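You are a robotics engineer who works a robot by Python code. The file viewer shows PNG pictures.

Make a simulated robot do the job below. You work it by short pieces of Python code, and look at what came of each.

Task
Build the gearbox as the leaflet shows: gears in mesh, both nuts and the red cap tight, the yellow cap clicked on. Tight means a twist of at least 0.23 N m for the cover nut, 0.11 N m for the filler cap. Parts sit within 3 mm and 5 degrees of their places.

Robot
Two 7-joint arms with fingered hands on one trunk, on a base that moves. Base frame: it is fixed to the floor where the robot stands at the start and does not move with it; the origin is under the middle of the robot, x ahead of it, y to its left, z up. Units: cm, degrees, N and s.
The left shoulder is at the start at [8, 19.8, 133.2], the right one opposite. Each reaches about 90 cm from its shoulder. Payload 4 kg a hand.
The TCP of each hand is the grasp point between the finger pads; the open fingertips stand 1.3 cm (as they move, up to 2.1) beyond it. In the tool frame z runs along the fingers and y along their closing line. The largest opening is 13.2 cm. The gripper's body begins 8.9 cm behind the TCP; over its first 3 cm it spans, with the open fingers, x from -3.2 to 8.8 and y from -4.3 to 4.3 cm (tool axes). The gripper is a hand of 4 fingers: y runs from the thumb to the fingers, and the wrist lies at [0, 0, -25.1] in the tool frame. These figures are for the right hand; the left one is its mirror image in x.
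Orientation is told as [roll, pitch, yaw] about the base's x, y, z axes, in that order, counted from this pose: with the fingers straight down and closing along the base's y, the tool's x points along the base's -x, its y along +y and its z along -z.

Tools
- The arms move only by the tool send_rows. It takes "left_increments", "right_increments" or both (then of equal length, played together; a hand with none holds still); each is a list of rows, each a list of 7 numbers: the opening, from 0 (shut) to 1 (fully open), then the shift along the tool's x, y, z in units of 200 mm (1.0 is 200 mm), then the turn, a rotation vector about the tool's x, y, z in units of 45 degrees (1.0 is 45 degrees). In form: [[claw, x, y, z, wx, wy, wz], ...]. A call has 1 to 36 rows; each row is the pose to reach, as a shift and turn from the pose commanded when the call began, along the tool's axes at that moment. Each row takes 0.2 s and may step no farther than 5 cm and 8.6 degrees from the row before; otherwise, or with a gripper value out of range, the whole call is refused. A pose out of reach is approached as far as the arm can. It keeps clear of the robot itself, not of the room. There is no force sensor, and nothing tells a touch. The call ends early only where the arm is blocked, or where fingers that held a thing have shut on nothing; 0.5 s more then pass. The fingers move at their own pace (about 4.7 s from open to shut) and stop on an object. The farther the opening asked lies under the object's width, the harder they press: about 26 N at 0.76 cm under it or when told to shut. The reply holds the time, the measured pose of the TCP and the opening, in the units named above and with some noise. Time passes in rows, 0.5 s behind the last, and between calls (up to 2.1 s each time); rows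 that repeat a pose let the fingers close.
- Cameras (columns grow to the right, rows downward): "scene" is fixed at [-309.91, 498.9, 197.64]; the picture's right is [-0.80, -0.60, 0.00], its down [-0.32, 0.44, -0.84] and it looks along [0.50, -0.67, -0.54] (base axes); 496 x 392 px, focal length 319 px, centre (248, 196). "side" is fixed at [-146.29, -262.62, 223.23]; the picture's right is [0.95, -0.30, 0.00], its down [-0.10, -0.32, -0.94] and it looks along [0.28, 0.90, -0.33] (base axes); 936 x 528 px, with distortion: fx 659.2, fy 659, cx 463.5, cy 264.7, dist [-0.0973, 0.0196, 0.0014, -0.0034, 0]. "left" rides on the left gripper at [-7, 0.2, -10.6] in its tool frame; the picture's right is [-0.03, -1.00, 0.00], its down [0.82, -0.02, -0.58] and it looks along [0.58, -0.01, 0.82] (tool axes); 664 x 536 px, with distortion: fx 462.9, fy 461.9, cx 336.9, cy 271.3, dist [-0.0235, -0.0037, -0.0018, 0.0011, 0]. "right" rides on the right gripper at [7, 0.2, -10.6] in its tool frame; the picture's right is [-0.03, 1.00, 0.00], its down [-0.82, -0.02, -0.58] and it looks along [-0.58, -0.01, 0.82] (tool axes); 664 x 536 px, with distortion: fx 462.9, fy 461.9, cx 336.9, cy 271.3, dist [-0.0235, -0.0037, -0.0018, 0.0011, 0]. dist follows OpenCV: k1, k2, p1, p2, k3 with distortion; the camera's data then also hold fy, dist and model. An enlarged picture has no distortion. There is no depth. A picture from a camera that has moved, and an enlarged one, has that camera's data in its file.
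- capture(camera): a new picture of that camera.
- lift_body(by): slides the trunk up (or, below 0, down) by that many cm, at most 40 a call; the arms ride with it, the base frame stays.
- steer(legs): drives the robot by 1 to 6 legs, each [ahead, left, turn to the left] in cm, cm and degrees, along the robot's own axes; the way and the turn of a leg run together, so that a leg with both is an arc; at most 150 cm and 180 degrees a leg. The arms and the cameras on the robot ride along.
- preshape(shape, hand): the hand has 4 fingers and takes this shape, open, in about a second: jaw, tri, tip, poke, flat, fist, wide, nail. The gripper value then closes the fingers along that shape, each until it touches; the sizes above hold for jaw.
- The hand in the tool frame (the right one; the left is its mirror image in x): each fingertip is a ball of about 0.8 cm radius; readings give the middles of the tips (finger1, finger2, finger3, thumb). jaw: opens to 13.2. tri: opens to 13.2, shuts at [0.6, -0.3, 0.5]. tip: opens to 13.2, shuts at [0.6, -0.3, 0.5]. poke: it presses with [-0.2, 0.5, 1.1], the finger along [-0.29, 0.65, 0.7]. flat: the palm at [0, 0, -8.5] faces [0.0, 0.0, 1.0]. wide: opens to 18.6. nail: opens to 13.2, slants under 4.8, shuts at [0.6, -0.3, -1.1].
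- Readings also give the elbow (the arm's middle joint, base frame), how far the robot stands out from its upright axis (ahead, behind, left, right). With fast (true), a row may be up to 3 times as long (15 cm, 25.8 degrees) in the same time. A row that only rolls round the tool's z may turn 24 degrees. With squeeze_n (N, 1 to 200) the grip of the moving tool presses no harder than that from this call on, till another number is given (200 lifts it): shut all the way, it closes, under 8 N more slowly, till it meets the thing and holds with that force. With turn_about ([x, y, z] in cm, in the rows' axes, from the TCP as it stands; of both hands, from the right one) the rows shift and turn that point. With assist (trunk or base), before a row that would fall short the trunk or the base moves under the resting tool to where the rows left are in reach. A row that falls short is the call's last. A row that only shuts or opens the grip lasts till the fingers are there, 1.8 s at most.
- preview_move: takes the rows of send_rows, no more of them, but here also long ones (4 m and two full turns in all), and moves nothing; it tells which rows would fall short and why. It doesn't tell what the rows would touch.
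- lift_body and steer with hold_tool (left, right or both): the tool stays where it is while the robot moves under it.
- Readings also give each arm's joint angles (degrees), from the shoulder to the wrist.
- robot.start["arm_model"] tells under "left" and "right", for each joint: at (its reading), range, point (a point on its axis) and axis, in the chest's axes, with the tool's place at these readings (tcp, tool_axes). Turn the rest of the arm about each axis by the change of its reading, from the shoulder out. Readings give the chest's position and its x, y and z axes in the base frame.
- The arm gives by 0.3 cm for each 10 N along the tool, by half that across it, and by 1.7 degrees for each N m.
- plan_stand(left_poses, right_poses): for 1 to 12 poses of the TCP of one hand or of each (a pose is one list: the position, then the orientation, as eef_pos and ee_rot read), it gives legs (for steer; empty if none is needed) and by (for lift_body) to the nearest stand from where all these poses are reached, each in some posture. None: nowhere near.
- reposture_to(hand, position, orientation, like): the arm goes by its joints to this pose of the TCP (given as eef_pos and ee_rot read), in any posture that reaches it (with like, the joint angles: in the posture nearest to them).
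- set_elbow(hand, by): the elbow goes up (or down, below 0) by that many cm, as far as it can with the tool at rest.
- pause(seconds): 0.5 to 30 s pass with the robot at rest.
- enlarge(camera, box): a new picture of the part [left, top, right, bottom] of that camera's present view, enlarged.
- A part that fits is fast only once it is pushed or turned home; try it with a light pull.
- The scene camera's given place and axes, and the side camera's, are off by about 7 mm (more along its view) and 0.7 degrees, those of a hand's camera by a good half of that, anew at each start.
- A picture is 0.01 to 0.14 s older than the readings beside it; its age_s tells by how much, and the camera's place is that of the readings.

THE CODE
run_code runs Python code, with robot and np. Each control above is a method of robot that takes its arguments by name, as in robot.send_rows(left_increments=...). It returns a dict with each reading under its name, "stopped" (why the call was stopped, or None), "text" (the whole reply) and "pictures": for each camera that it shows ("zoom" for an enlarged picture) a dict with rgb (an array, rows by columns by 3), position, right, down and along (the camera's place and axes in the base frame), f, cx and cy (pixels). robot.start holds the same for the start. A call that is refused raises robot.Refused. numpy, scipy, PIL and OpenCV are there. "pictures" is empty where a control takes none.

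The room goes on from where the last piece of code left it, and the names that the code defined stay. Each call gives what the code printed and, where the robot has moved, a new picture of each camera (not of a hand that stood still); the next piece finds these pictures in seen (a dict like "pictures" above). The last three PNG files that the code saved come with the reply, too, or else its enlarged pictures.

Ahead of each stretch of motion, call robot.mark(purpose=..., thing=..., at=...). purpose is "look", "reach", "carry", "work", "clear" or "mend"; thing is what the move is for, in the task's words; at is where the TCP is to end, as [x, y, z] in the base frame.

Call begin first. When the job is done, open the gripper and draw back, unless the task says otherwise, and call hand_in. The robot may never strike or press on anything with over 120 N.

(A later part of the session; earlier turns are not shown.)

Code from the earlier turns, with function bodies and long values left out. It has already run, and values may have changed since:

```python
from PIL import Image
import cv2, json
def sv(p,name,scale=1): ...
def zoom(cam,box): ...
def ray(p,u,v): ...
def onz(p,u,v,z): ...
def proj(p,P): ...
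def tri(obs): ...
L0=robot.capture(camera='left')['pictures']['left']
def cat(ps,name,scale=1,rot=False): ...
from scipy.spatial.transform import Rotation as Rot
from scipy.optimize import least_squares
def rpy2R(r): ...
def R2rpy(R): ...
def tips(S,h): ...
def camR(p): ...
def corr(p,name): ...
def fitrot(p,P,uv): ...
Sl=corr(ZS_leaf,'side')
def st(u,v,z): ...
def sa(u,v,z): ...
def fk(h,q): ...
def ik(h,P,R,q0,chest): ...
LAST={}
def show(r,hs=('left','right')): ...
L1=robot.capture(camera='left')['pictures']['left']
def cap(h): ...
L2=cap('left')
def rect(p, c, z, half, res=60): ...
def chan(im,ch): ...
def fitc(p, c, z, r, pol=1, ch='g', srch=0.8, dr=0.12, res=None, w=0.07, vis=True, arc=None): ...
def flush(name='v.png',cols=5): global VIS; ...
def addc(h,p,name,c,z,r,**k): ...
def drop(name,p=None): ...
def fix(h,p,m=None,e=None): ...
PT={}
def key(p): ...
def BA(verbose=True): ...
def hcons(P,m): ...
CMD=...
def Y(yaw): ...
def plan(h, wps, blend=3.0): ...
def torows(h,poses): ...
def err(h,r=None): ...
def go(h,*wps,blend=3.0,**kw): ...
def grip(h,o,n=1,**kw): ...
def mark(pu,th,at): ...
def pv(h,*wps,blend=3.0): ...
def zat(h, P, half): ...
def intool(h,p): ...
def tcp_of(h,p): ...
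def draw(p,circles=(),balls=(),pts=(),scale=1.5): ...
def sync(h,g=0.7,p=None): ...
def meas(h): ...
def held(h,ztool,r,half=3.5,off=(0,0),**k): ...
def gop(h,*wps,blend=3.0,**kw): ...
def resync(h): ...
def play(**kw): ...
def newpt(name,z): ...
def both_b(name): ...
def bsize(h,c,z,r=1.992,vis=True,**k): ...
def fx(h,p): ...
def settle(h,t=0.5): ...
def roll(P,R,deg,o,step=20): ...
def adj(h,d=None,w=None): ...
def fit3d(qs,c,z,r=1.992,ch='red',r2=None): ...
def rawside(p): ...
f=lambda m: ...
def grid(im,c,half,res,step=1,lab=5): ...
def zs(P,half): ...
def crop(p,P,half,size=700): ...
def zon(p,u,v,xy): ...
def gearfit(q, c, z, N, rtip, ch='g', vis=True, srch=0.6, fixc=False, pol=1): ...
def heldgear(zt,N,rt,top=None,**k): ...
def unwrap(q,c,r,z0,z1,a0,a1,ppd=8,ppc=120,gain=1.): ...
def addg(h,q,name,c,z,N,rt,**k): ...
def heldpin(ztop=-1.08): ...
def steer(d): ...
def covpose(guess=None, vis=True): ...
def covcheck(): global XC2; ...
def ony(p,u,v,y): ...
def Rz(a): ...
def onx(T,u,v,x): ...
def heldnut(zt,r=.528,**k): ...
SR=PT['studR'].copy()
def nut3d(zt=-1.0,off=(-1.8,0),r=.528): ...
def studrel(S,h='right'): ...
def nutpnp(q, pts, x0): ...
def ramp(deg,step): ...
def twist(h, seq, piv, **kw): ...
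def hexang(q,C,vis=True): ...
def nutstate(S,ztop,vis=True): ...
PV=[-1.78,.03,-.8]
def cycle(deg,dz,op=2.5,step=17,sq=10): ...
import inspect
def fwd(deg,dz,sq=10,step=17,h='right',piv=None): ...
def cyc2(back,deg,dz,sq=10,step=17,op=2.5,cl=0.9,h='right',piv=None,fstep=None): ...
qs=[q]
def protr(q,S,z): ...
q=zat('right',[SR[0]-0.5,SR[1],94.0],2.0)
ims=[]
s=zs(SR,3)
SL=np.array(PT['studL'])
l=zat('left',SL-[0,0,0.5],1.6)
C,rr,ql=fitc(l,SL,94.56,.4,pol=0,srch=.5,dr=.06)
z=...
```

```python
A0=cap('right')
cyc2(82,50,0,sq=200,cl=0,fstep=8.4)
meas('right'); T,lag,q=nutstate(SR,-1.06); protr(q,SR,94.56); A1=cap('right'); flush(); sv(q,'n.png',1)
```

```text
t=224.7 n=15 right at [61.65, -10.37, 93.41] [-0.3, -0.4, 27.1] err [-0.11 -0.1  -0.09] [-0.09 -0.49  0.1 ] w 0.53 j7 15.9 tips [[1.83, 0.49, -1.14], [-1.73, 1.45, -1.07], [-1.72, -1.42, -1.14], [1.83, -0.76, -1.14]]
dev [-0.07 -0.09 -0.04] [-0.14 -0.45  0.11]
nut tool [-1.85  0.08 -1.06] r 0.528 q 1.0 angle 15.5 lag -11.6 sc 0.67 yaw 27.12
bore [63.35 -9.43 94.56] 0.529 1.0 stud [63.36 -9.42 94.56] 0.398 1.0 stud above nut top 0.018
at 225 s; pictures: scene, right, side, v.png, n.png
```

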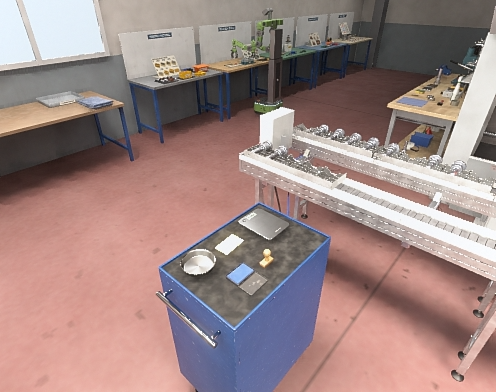

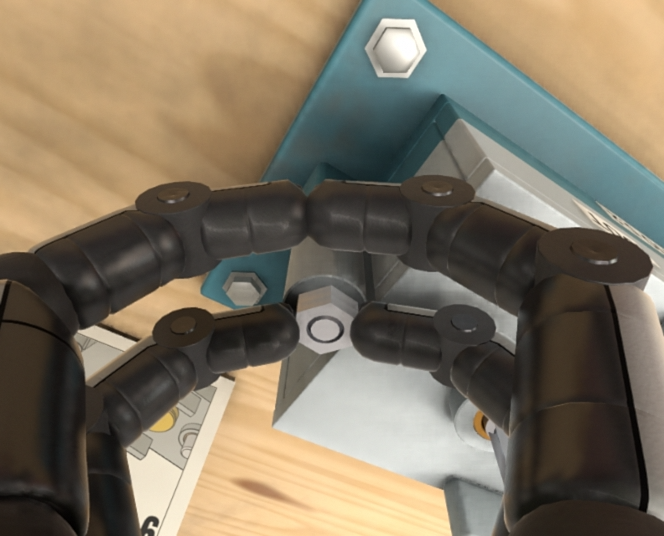

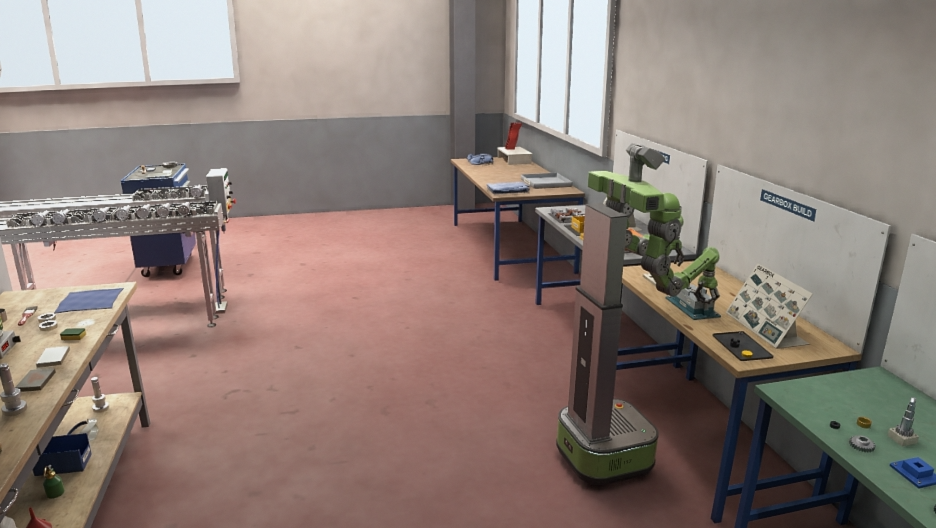

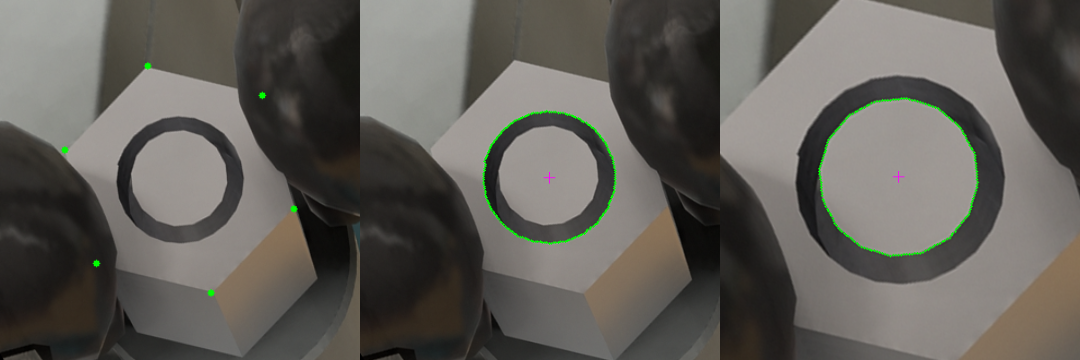

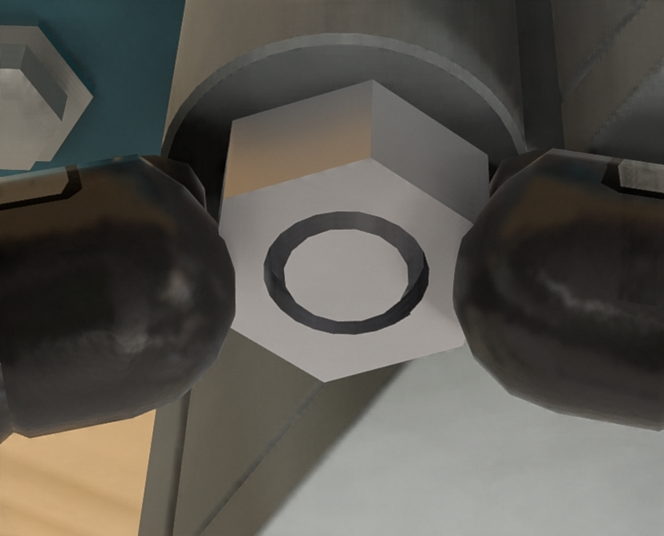

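```python
r=twist('right',[(0,a,0) for a in ramp(30,8.4)],PV,squeeze_n=200)
B0=r['pictures'].get('right'); B1=cap('right'); meas('right'); T,lag,q=nutstate(SR,-1.06); B2=cap('right')
print(LAST['right_joint angles'])
r=twist('right',[(2.5,0,0)],PV); B3=cap('right'); meas('right'); T,lag,q2=nutstate(SR,-1.06)
print(LAST['right_joint angles'])
flush(); cat([B1,B3],'b.png',1.3); cat([q,q2],'n.png',1)
```

```text
t=226.0 n=5 right at [61.53, -9.38, 93.44] [-0.2, -0.4, -3.0] err [-0.02 -0.01 -0.06] [-0.22 -0.39 -0.  ] w 0.53 j7 44.1 tips [[1.83, 0.49, -1.14], [-1.8, 1.6, -1.08], [-1.72, -1.42, -1.14], [1.83, -0.76, -1.14]]
dev [-0.08 -0.06 -0.02] [-0.16 -0.44  0.09]
nut tool [-1.83  0.11 -1.06] r 0.526 q 1.0 angle 17.0 lag 19.8 sc 0.70 yaw -2.82
[-16.0, -8.7, 34.6, 89.4, 114.9, 153.5, 44.1]
t=227.1 n=1 right at [61.45, -9.48, 93.39] [-0.1, -0.4, -2.8] err [-0.1  -0.11 -0.11] [-0.12 -0.39  0.2 ] w 2.44 j7 44.0 tips [[1.84, 1.99, -1.09], [-1.81, 2.09, -1.13], [-1.81, -2.14, -1.13], [1.83, -2.06, -1.04]]
dev [-0.05 -0.14 -0.08] [-0.14 -0.33  0.2 ]
nut tool [-1.85  0.19 -1.06] r 0.531 q 1.0 angle 17.0 lag 19.8 sc 0.85 yaw -2.79
[-15.9, -8.6, 34.6, 89.3, 115.0, 153.4, 44.0]
at 227 s; pictures: scene, right, side, v.png, b.png, n.png
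```

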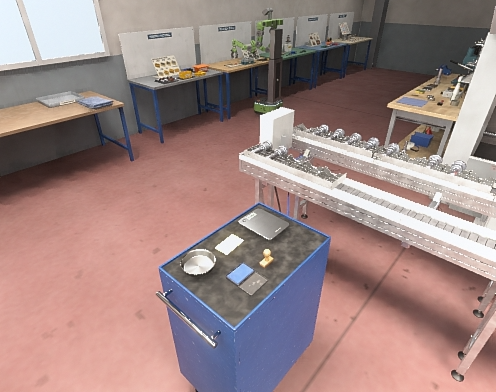

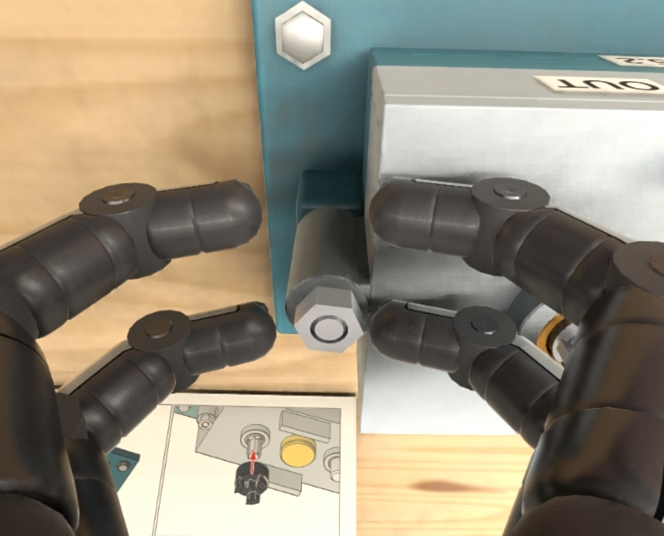

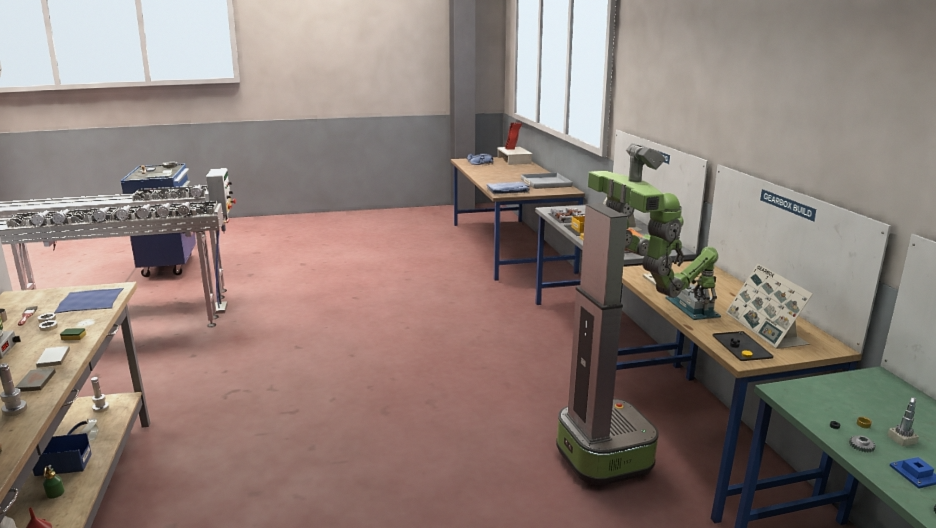

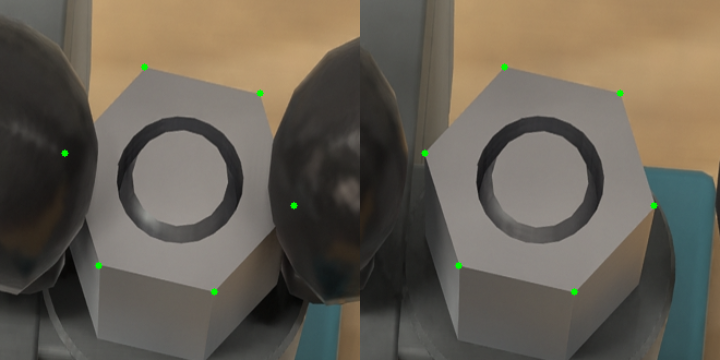

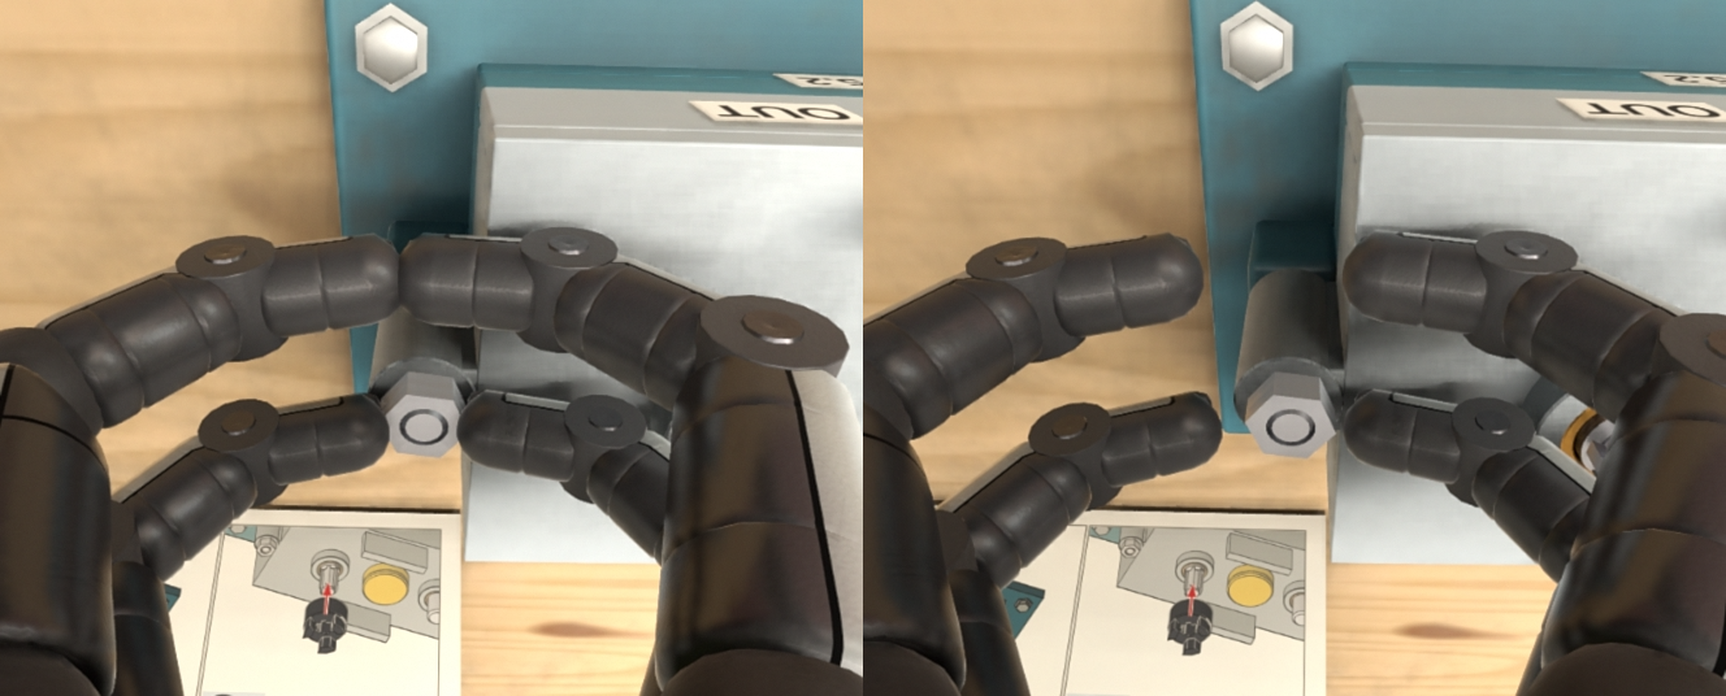

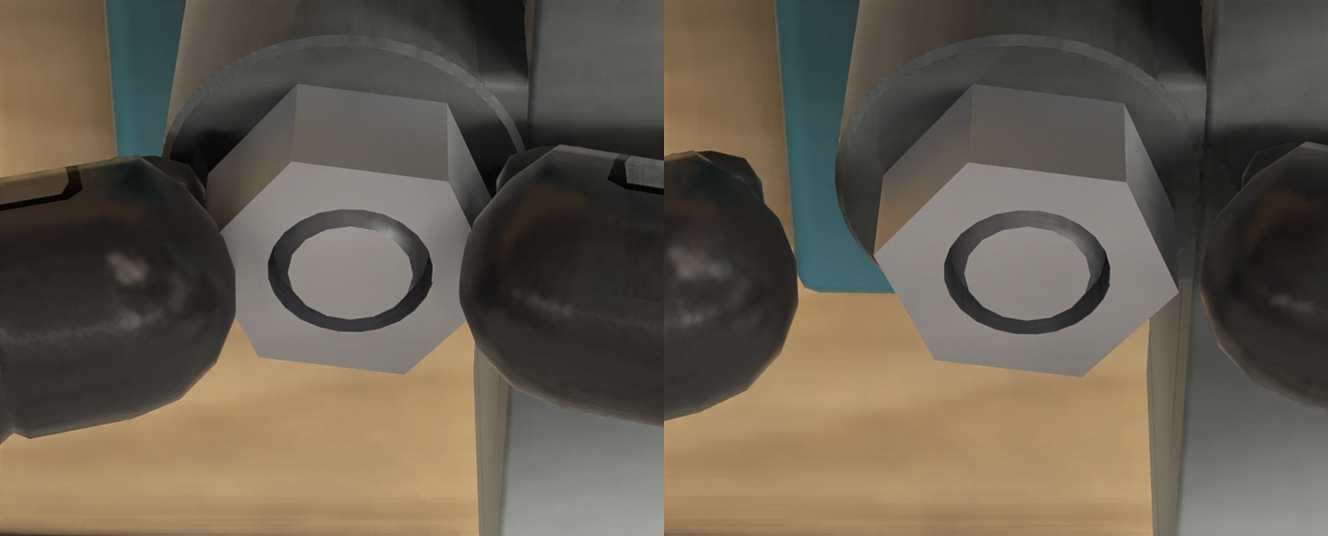

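```python
def relmove(pa,pb,patches,h='right'):
    qa=fix(h,pa); ga=cv2.cvtColor(np.asarray(pa['rgb']).astype('uint8'),cv2.COLOR_RGB2GRAY).astype('float32'); gb=cv2.cvtColor(np.asarray(pb['rgb']).astype('uint8'),cv2.COLOR_RGB2GRAY).astype('float32')
    X=[];U=[]
    for u,v,s,z in patches:
        t=ga[v-s:v+s+1,u-s:u+s+1]; W=np.array([[1,0,u-s],[0,1,v-s]],'float32')
        m=cv2.matchTemplate(gb,t,cv2.TM_CCOEFF_NORMED); v0=max(v-s-10,0);u0=max(u-s-10,0); mm=m[v0:v-s+11,u0:u-s+11]; j=np.unravel_index(mm.argmax(),mm.shape); W[0,2]=u0+j[1];W[1,2]=v0+j[0]
        cc,W=cv2.findTransformECC(t,gb,W,cv2.MOTION_TRANSLATION,(3,100,1e-6),None,3); d=W[:,2]-[u-s,v-s]; print((u,v),d,round(cc,3))
        P=onz(qa,[u,v],z) if z>50 else qa['position']+z*np.ravel(ray(qa,[u,v]))/np.linalg.norm(ray(qa,[u,v]))
        X.append(np.ravel(P)); U.append(np.array([u,v])+d)
    X=np.array(X);U=np.array(U); T,_=tcp_of(h,pa)
    def f(x):
        R=Rot.from_rotvec(np.radians(x[3:])).as_matrix(); return (proj(qa,(X-T-x[:3])@R+T)-U).ravel()
    s=least_squares(f,np.zeros(6)); sd=np.sqrt(np.diag(np.linalg.inv(s.jac.T@s.jac)))*max(np.sqrt((s.fun**2).sum()/(len(s.fun)-6)),.03)
    print('move',['%.3f'%a for a in s.x],'sd',['%.3f'%a for a in sd]); return s.x
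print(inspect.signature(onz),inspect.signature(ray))
PA=[(301,38,30,86.8),(590,86,14,91.5),(640,61,10,88),(372,54,12,89),(326,328,16,94.54),(252,440,16,27),(297,450,18,27),(250,484,22,27),(436,486,26,85.25),(380,104,10,93.55)]
relmove(B1,B3,PA); relmove(B1,B2,PA)
if B0 is not None: relmove(B0,B1,PA)
```

```text
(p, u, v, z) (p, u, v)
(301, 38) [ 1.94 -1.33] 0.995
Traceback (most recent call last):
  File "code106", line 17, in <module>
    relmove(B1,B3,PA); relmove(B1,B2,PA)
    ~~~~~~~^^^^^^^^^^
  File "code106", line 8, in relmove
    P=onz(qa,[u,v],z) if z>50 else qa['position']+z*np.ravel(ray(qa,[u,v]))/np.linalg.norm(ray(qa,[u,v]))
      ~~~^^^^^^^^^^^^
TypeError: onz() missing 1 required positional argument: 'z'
at 227 s; pictures: none, as the robot has not moved
```

```python
src=inspect.getsource(relmove).replace('onz(qa,[u,v],z)','onz(qa,u,v,z)').replace('ray(qa,[u,v])','ray(qa,u,v)'); exec(src)
relmove(B1,B3,PA); relmove(B1,B2,PA)
if B0 is not None: relmove(B0,B1,PA)
```

```text
(301, 38) [ 1.94 -1.33] 0.995
(590, 86) [ 5.07 -1.77] 0.976
(640, 61) [ 4.02 -1.49] 0.994
(372, 54) [ 2.5  -1.58] 0.983
(326, 328) [3.01 0.34] 0.983
(252, 440) [1.25 1.17] 0.989
Traceback (most recent call last):
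  File "code107", line 2, in <module>
    relmove(B1,B3,PA); relmove(B1,B2,PA)
    ~~~~~~~^^^^^^^^^^
ValueError: operands could not be broadcast together with shapes (3,) (6,)
at 227 s; pictures: none, as the robot has not moved
```

```python
src=src.replace('ray(qa,u,v)','ray(qa,u,v)[1]'); exec(src)
relmove(B1,B3,PA); relmove(B1,B2,PA)
if B0 is not None: relmove(B0,B1,PA)
```

```text
(301, 38) [ 1.94 -1.33] 0.995
(590, 86) [ 5.07 -1.77] 0.976
(640, 61) [ 4.02 -1.49] 0.994
(372, 54) [ 2.5  -1.58] 0.983
(326, 328) [3.01 0.34] 0.983
(252, 440) [1.25 1.17] 0.989
(297, 450) [1.44 1.17] 0.987
(250, 484) [1.27 1.43] 0.998
(436, 486) [1.61 1.13] 0.999
(380, 104) [ 3.69 -1.89] 0.991
move ['0.057', '-0.083', '-0.085', '0.037', '0.081', '-0.045'] sd ['0.001', '0.002', '0.003', '0.016', '0.011', '0.008']
(301, 38) [ 0.02 -0.  ] 0.998
(590, 86) [0.02 0.05] 0.996
(640, 61) [0.06 0.01] 0.999
(372, 54) [ 0.12 -0.27] 0.997
(326, 328) [ 0.02 -0.01] 0.999
(252, 440) [-0.02  0.01] 0.996
(297, 450) [-0.03  0.02] 0.994
(250, 484) [-0.02  0.04] 1.0
(436, 486) [-0.06 -0.02] 1.0
(380, 104) [0.02 0.01] 1.0
move ['0.002', '-0.001', '-0.002', '0.002', '-0.003', '0.008'] sd ['0.001', '0.001', '0.002', '0.011', '0.008', '0.005']
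at 227 s; pictures: none, as the robot has not moved
```

```python
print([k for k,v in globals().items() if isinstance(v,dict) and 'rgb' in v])
s=zs([76,39,86],6); sv(s,'s.png',1.5)
out=[]
for k,v in list(globals().items()):
    if isinstance(v,dict) and 'rgb' in v and 'position' in v:
        try:
            d=np.dot(np.array([76,39,86])-v['position'],v['along']); uv=proj(v,[76,36,86])[0]; H,W=v['rgb'].shape[:2]
            if 0<d<100 and 0<uv[0]<W and 0<uv[1]<H: out.append(k); print(k,v['position'],uv,round(v['f']/d,1))
        except Exception as e: pass
```

```text
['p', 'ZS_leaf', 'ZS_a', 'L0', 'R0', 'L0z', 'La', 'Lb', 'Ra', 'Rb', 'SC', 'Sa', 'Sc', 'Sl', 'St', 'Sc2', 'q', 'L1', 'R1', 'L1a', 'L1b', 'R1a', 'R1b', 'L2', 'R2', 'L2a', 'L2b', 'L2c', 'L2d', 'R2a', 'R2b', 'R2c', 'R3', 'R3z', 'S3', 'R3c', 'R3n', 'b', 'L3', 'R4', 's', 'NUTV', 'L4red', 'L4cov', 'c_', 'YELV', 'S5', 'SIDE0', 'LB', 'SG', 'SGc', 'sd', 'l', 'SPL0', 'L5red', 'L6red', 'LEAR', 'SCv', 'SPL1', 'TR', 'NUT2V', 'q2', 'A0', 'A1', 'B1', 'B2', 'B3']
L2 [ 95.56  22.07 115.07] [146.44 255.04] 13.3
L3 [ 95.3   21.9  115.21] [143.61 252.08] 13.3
at 227 s; pictures: s.png
```

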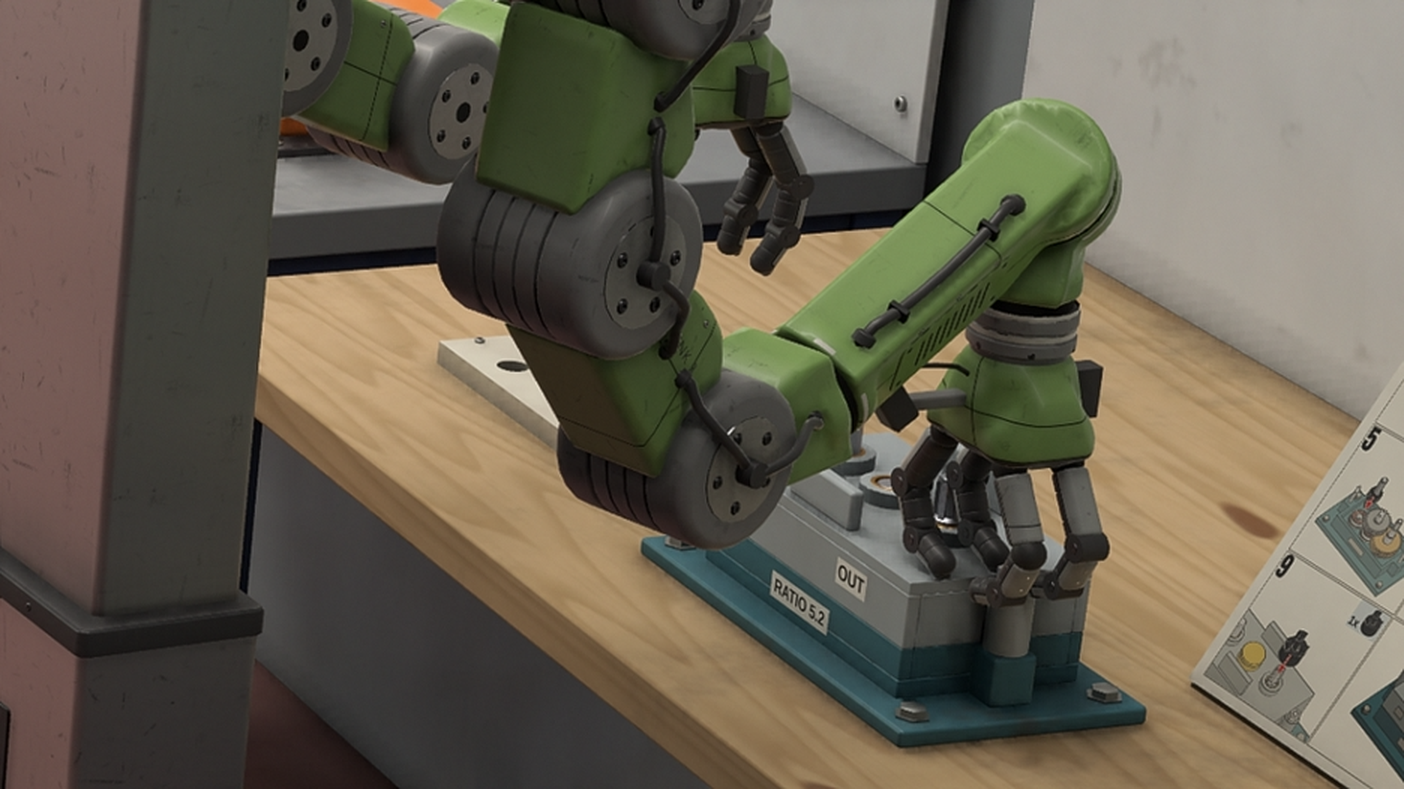

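```python
sv(L2,'a.png',2)
sv(Sl,'b.png',1.8)
cat([L1,L0],'c.png',1.3)
```

```text
at 227 s; pictures: a.png, b.png, c.png
```

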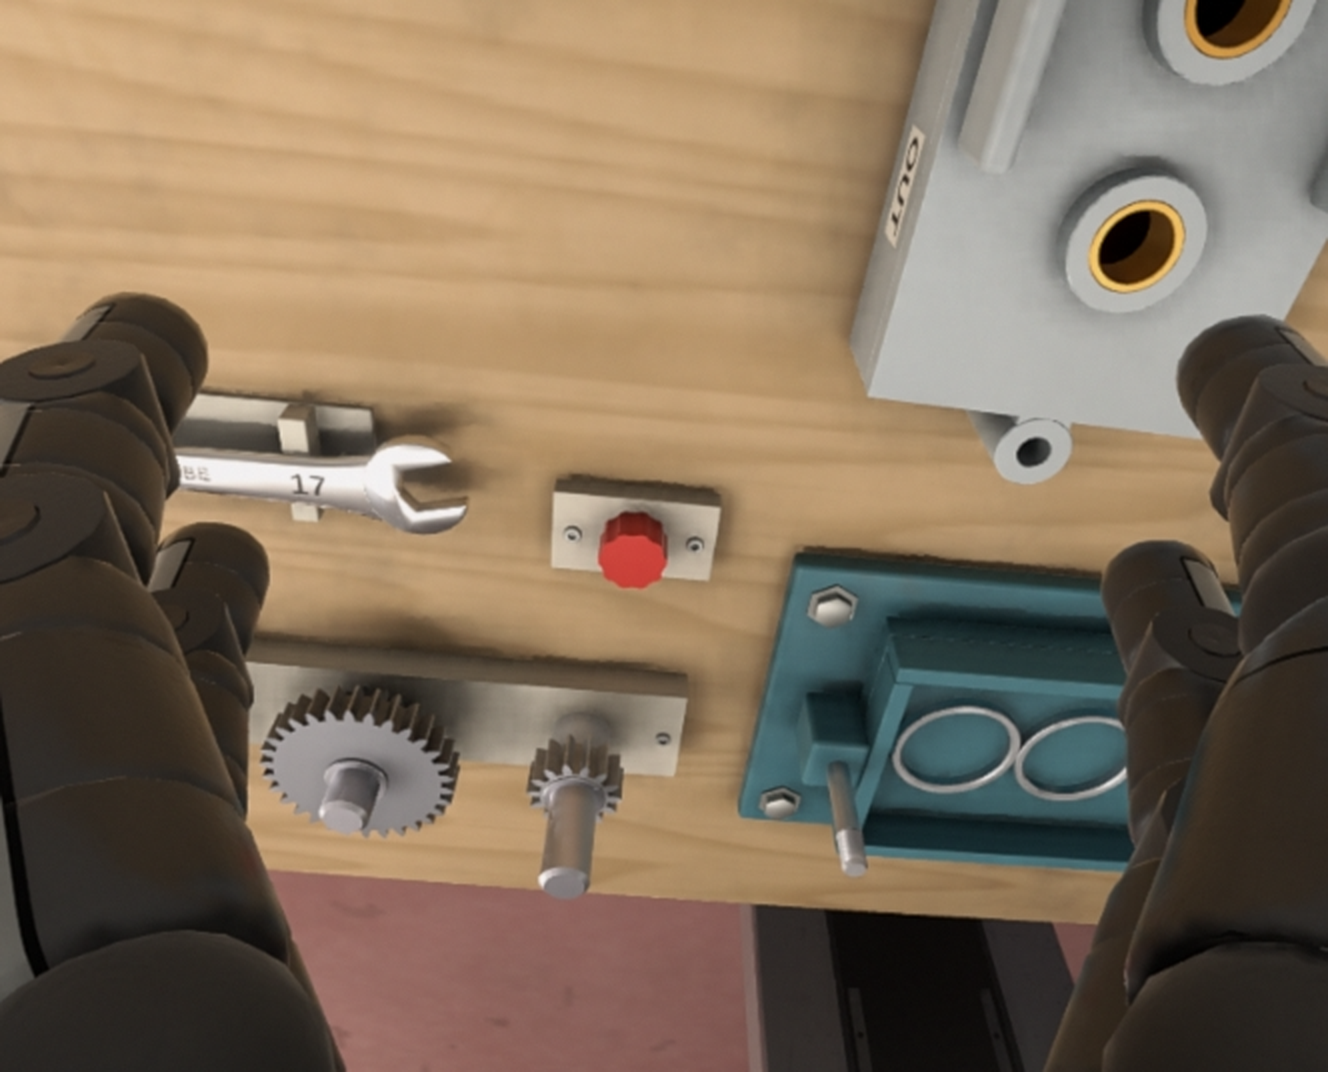

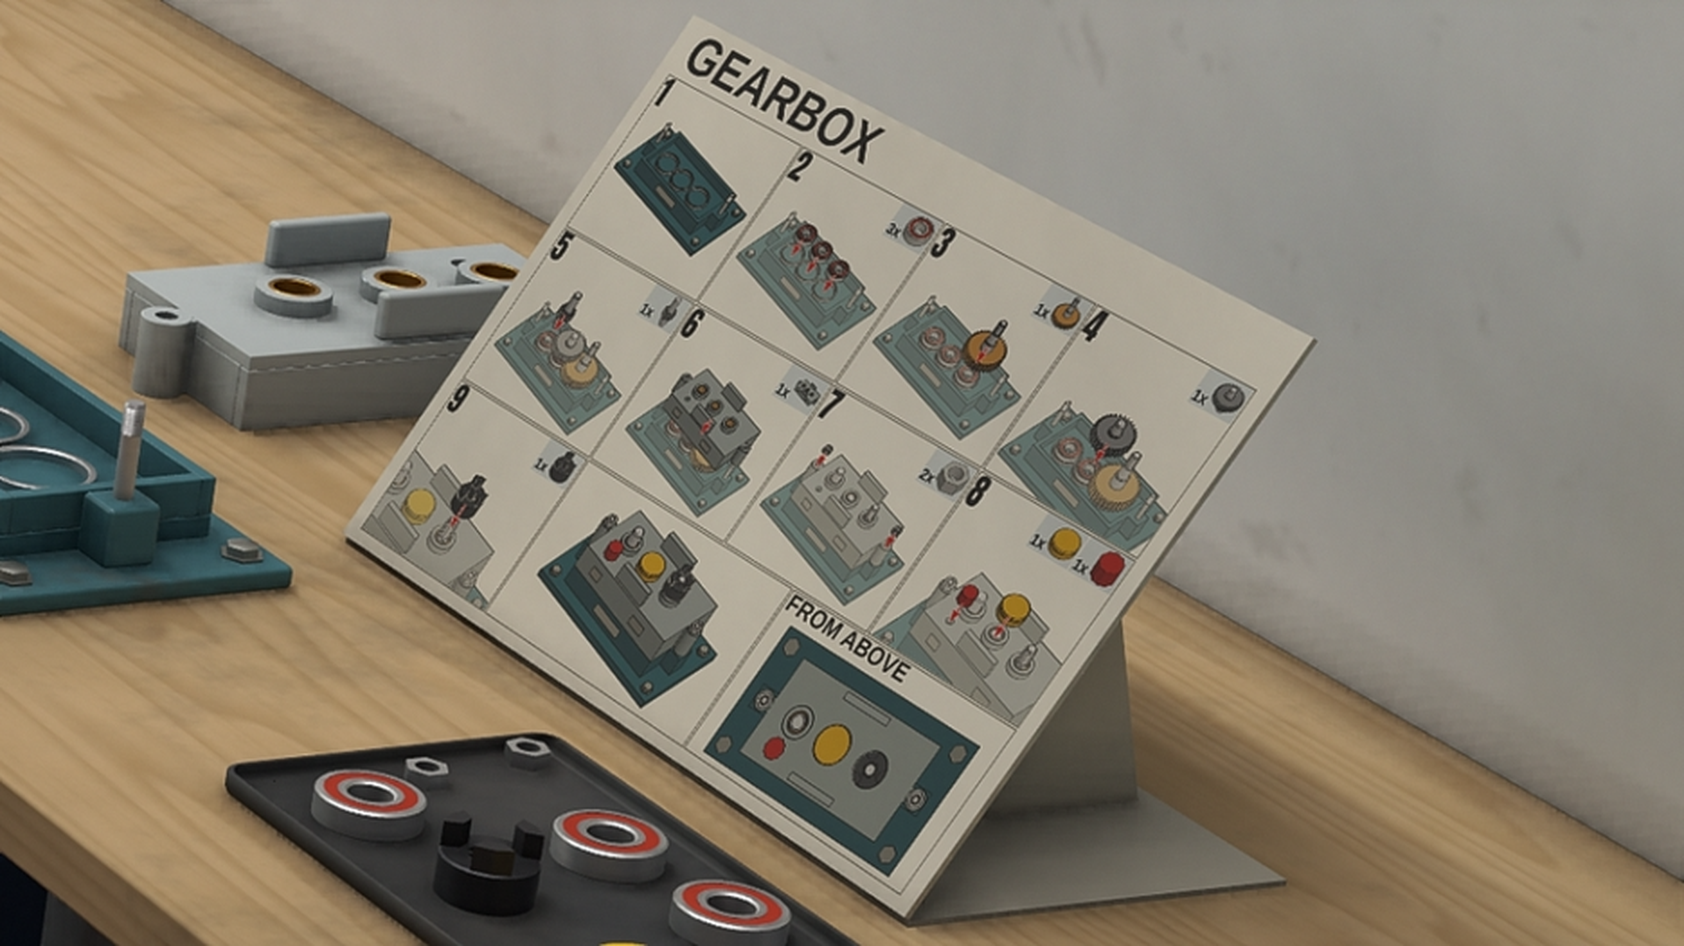

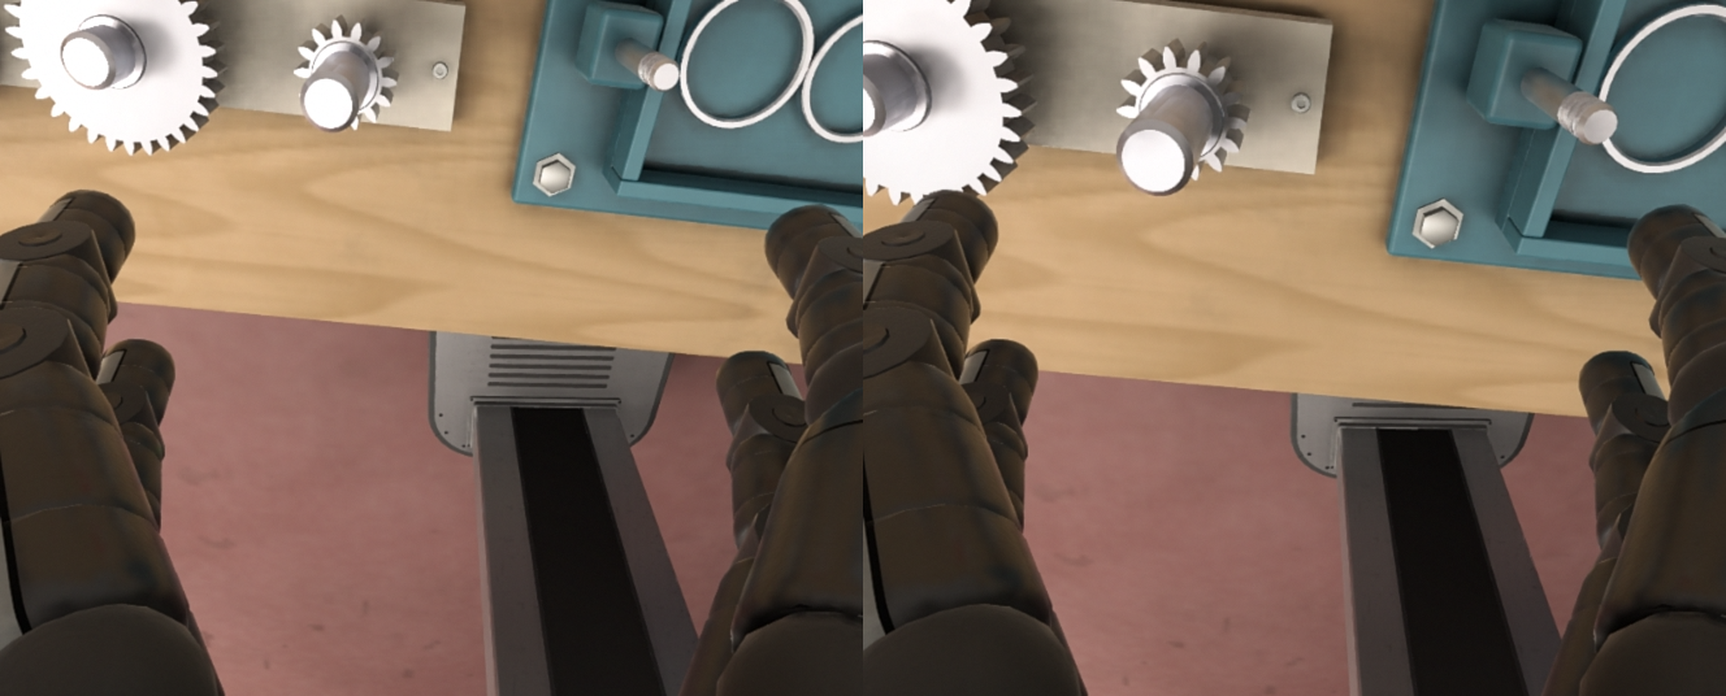

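```python
print('leaflet corner',onz(fix('right',B3),355,397,85.25),onz(fix('right',B3),200,391,85.25))
N2=np.array([67.25,-32.85,86.36]); tgt=N2+[0,0,.6]-Y(3)@np.array([-1.8,3.55,.5]); print(tgt)
P=CMD['right'][0]
mark('reach','second nut',tgt)
gop('right',(P+[0,-0.5,3.0],None,2.5,1.5),(P+[0.5,-6,3.5],None,2.5,3.5),(tgt+[0,2,5],3,5.5,4),(tgt+[0,0,1.6],3,5.5,2))
print(LAST['right_fingertips']); meas('right')
q=zat('right',N2,2.5); sv(q,'n.png',1.3)
```

```text
leaflet corner [77.48 -9.08 85.25] [ 76.36 -18.55  85.25]
[ 65.64 -36.49  87.46]
t=230.5 n=13 right at [65.64, -36.67, 88.98] [0.0, 0.0, 3.0] err [ 0.   -0.18 -0.08] [ 0.  0. -0.] w 5.53 q [23.0, 3.3, 28.7, 72.2, 132.4, 131.0, 16.4]
[[1.88, 3.45, -0.6], [-1.79, 3.52, -0.59], [-1.86, -3.5, -0.66], [1.81, -3.56, -0.64]]
dev [ 0.02 -0.2  -0.02] [ 0.02 -0.04  0.08]
at 231 s; pictures: scene, right, side, n.png
```

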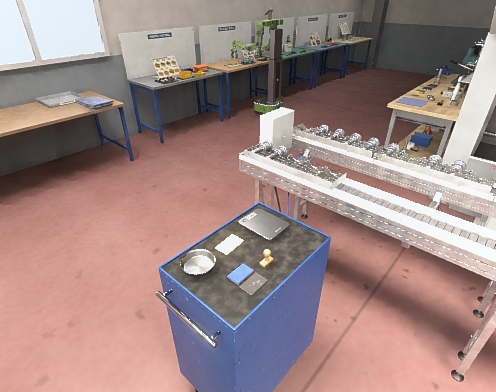

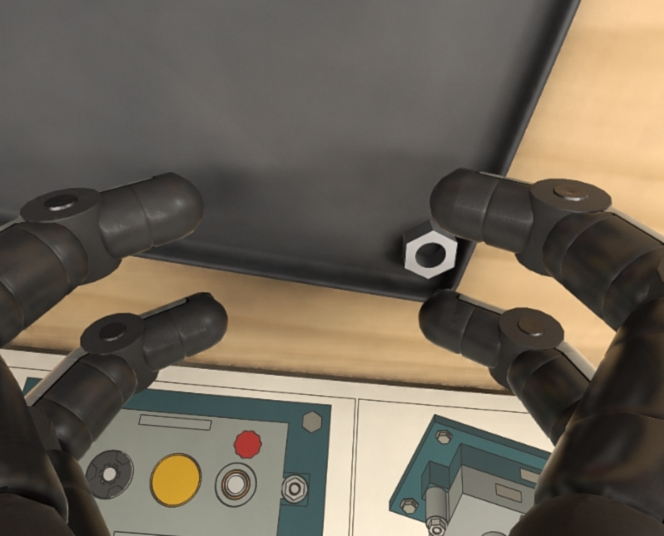

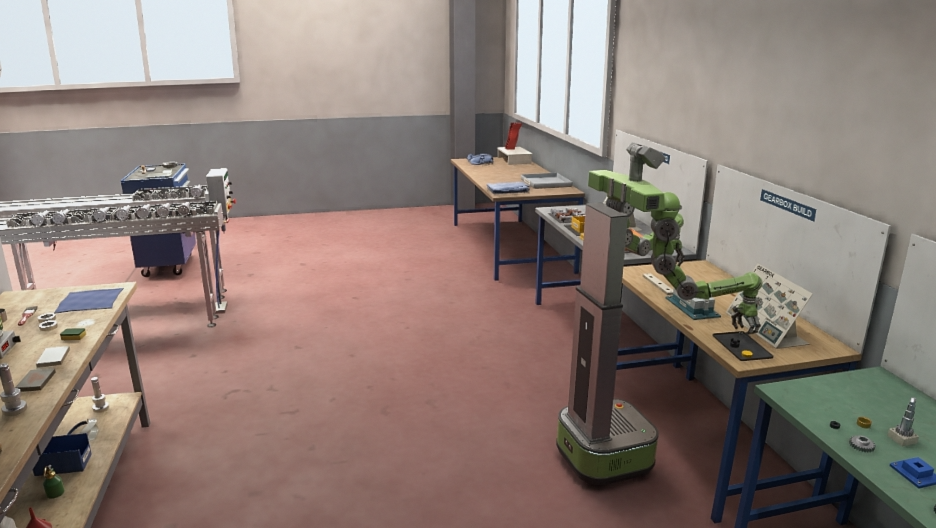

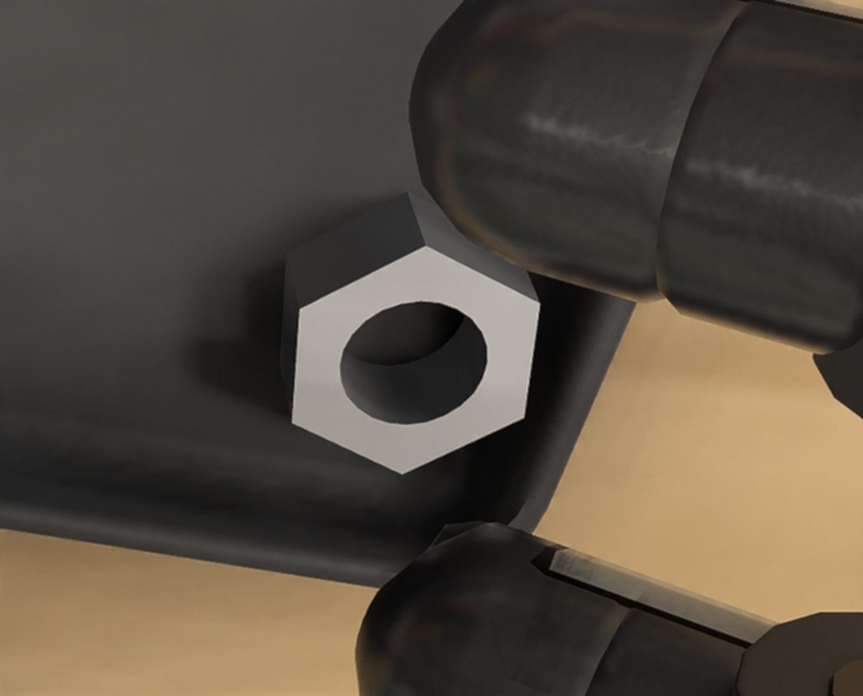

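```python
P_,R_=tcp_of('right',q)
C,rr,ql=fitc(q,N2,86.36,.528,pol=-1,srch=.6,dr=.05); C2=q['position']+(C-q['position'])*.528/rr
print(C,rr,ql,'tool',R_.T@(C-P_),'by size',C2,R_.T@(C2-P_),hexang(q,C))
for u,v in [(445,526),(500,522),(428,545),(548,565)]:
    o,d=ray(q,u/1.3,v/1.3); o=R_.T@(o-P_); d=R_.T@d
    print([ (o+d*(x-o[0])/d[0]) for x in (-1.5,-1.35,-1.2)])
# ball centre
o,d=ray(q,(357+128)/1.3,655/1.3); o=R_.T@(o-P_); d=R_.T@d; print('ball',o+d*(-1.8-o[0])/d[0])
TR2=fix('right',cap('right'))
for u,v in [(579,0),(510,165),(462,285),(175,260),(420,299)]: print(onz(TR2,u,v,86.1))
flush()
```

```text
[ 67.38 -32.97  86.36] 0.5315337620176153 0.97 tool [-1.9   3.64  2.74] by size [ 67.32 -32.99  86.45] [-1.84  3.62  2.65] (np.float64(3.5), np.float64(0.9504610367293734))
[array([-1.5 ,  3.39,  0.26]), array([-1.35,  3.34,  0.06]), array([-1.2 ,  3.29, -0.13])]
[array([-1.5 ,  3.74,  0.29]), array([-1.35,  3.68,  0.1 ]), array([-1.2 ,  3.62, -0.1 ])]
[array([-1.5 ,  3.25,  0.07]), array([-1.35,  3.2 , -0.12]), array([-1.2 ,  3.15, -0.32])]
[array([-1.5 ,  3.94, -0.15]), array([-1.35,  3.88, -0.34]), array([-1.2 ,  3.82, -0.53])]
ball [-1.8   3.5  -0.63]
[ 59.58 -30.24  86.1 ]
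[ 64.11 -30.93  86.1 ]
[ 68.8  -31.54  86.1 ]
[ 68.07 -41.94  86.1 ]
[ 69.51 -33.    86.1 ]
at 231 s; pictures: v.png
```

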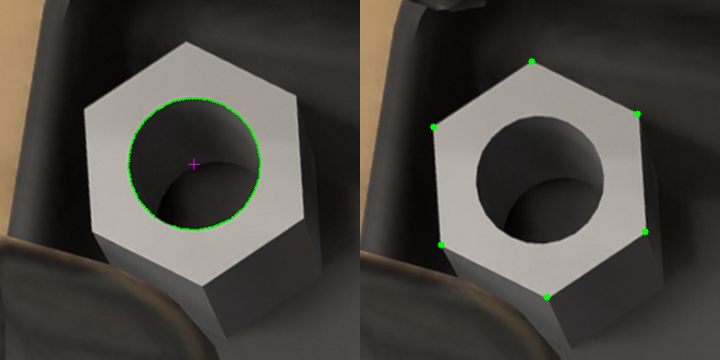

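```python
s=zs([58,-43,87],6); C,rr,ql=fitc(s,[55.5,-42.3,87.5],87.5,2.1,pol=0,srch=1.0); print('coupling (side)',C,rr,ql)
P=CMD['right'][0]; a=P+Y(3)@np.array([-.06,.1,2.72]); b=a+[-4.5,-3.0,0]
mark('work','second nut',b)
gop('right',(a,None,None,1.0),(a+[0,0,-.03],None,None,0.03),(b+[0,0,-.03],None,None,1.0),blend=2)
meas('right'); print(LAST['right_fingertips'])
q=zat('right',N2+[-4.5,-3,0],2.5); sv(q,'n.png',1.3); flush()
```

```text
coupling (side) [ 55.68 -42.7   87.5 ] 2.091799800013486 0.39
t=233.0 n=11 right at [61.14, -39.48, 86.34] [0.1, 0.0, 3.0] err [-0.05 -0.09  0.03] [ 0.1   0.01 -0.  ] w 5.52 q [29.2, -1.4, 27.3, 75.6, 135.4, 126.5, 13.2]
dev [-0.05 -0.08  0.06] [ 0.11 -0.01  0.02]
[[1.88, 3.45, -0.6], [-1.87, 3.63, -0.57], [-1.76, -3.57, -0.54], [1.81, -3.56, -0.64]]
at 233 s; pictures: scene, right, side, n.png, v.png
```

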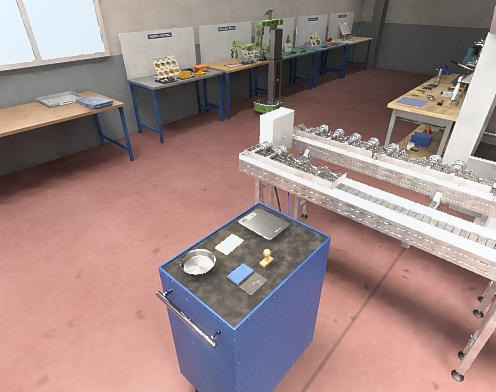

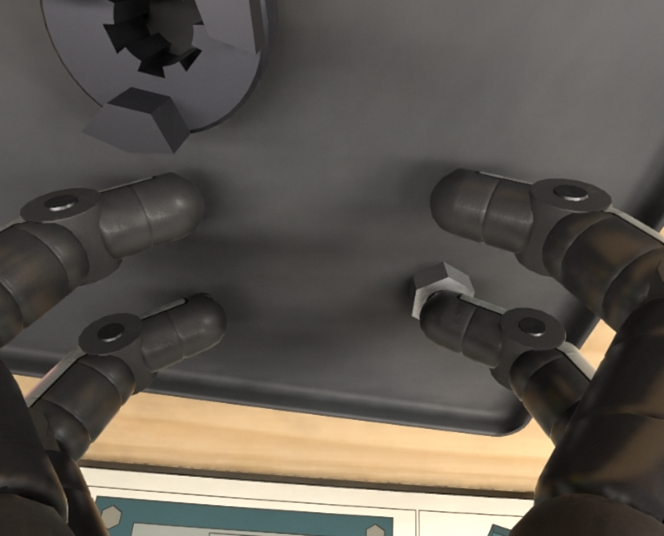

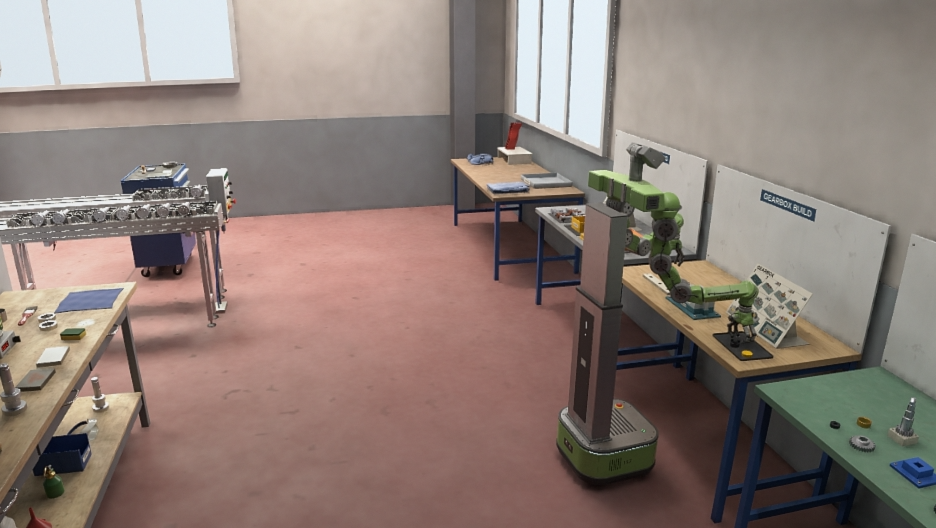

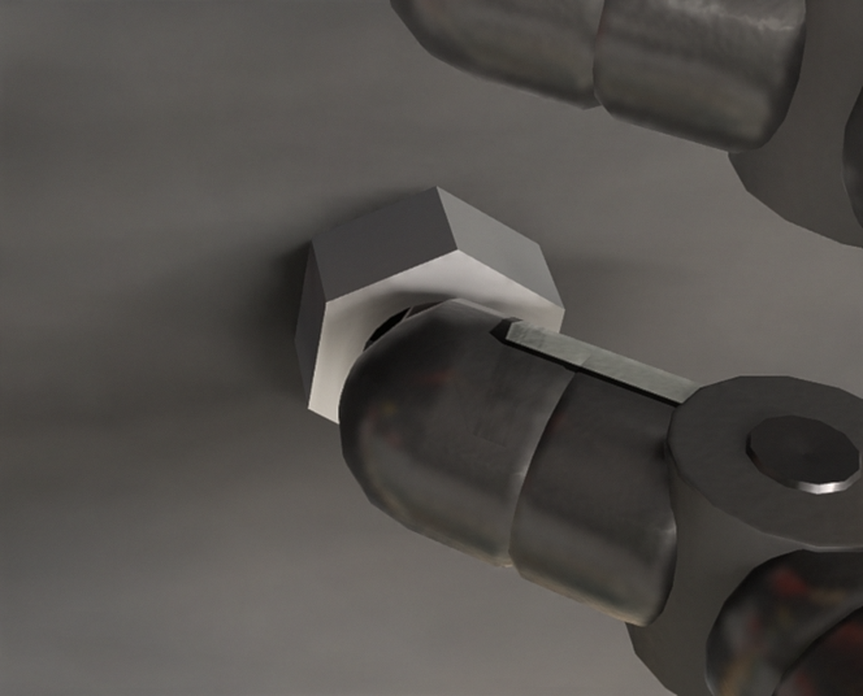

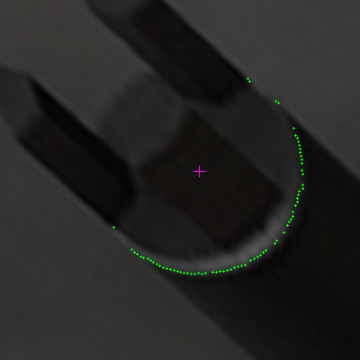

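```python
CPL0=fix('right',cap('right')); CPL0z=fix('right',zoom('right',[30,0,290,210]))
V=np.array([onz(q,u/1.3,v/1.3,86.42) for u,v in [(457,250),(327,302),(308,408),(564,311)]]); print(V)
c=(V[2]+V[3])/2; ang=[(np.degrees(np.arctan2(*(v-c)[1::-1]))+30)%60-30 for v in V]; print(c,ang)
print('rim',onz(CPL0,500,436,86.1),onz(CPL0,160,397,86.1))
P_,R_=tcp_of('right',q); N2=c+(CMD['right'][0]-P_)*[1,1,0]; yw=float(np.mean(ang))-3
tg=N2-Y(yw)@np.array([1.8,0,0]); tg[2]=87.0; P=CMD['right'][0]
mark('reach','second nut',[tg[0],tg[1],85.3])
gop('right',(P+[0,0,1.0],None,5.5,0.6),(tg+[0,0,.2],yw,2.8,1.5),(tg,yw,2.8,.3),blend=2)
meas('right')
q=nut3d(0.6,(1.8,0)); flush()
```

```text
[[ 61.84 -35.84  86.42]
 [ 62.32 -36.68  86.42]
 [ 63.29 -36.69  86.42]
 [ 62.34 -34.99  86.42]]
[ 62.82 -35.84  86.42] [np.float64(-0.036540528381323156), np.float64(-0.7905292540604734), np.float64(-0.6737006170965785), np.float64(-0.6737006170967845)]
rim [ 69.57 -32.4   86.1 ] [ 67.71 -45.17  86.1 ]
t=234.9 n=7 right at [64.48, -35.86, 86.89] [0.0, -0.1, -3.5] err [-0.14  0.01 -0.11] [-0.01 -0.1   0.04] w 3.02 q [22.7, 2.0, 25.7, 74.2, 135.0, 127.2, 25.8]
dev [-0.08 -0.02 -0.06] [ 0.08 -0.07  0.04]
nut in tool [ 1.7  -0.04  0.6 ] 0.527 1.0 by size [ 1.69 -0.04  0.62]
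at 235 s; pictures: scene, right, side, v.png
```

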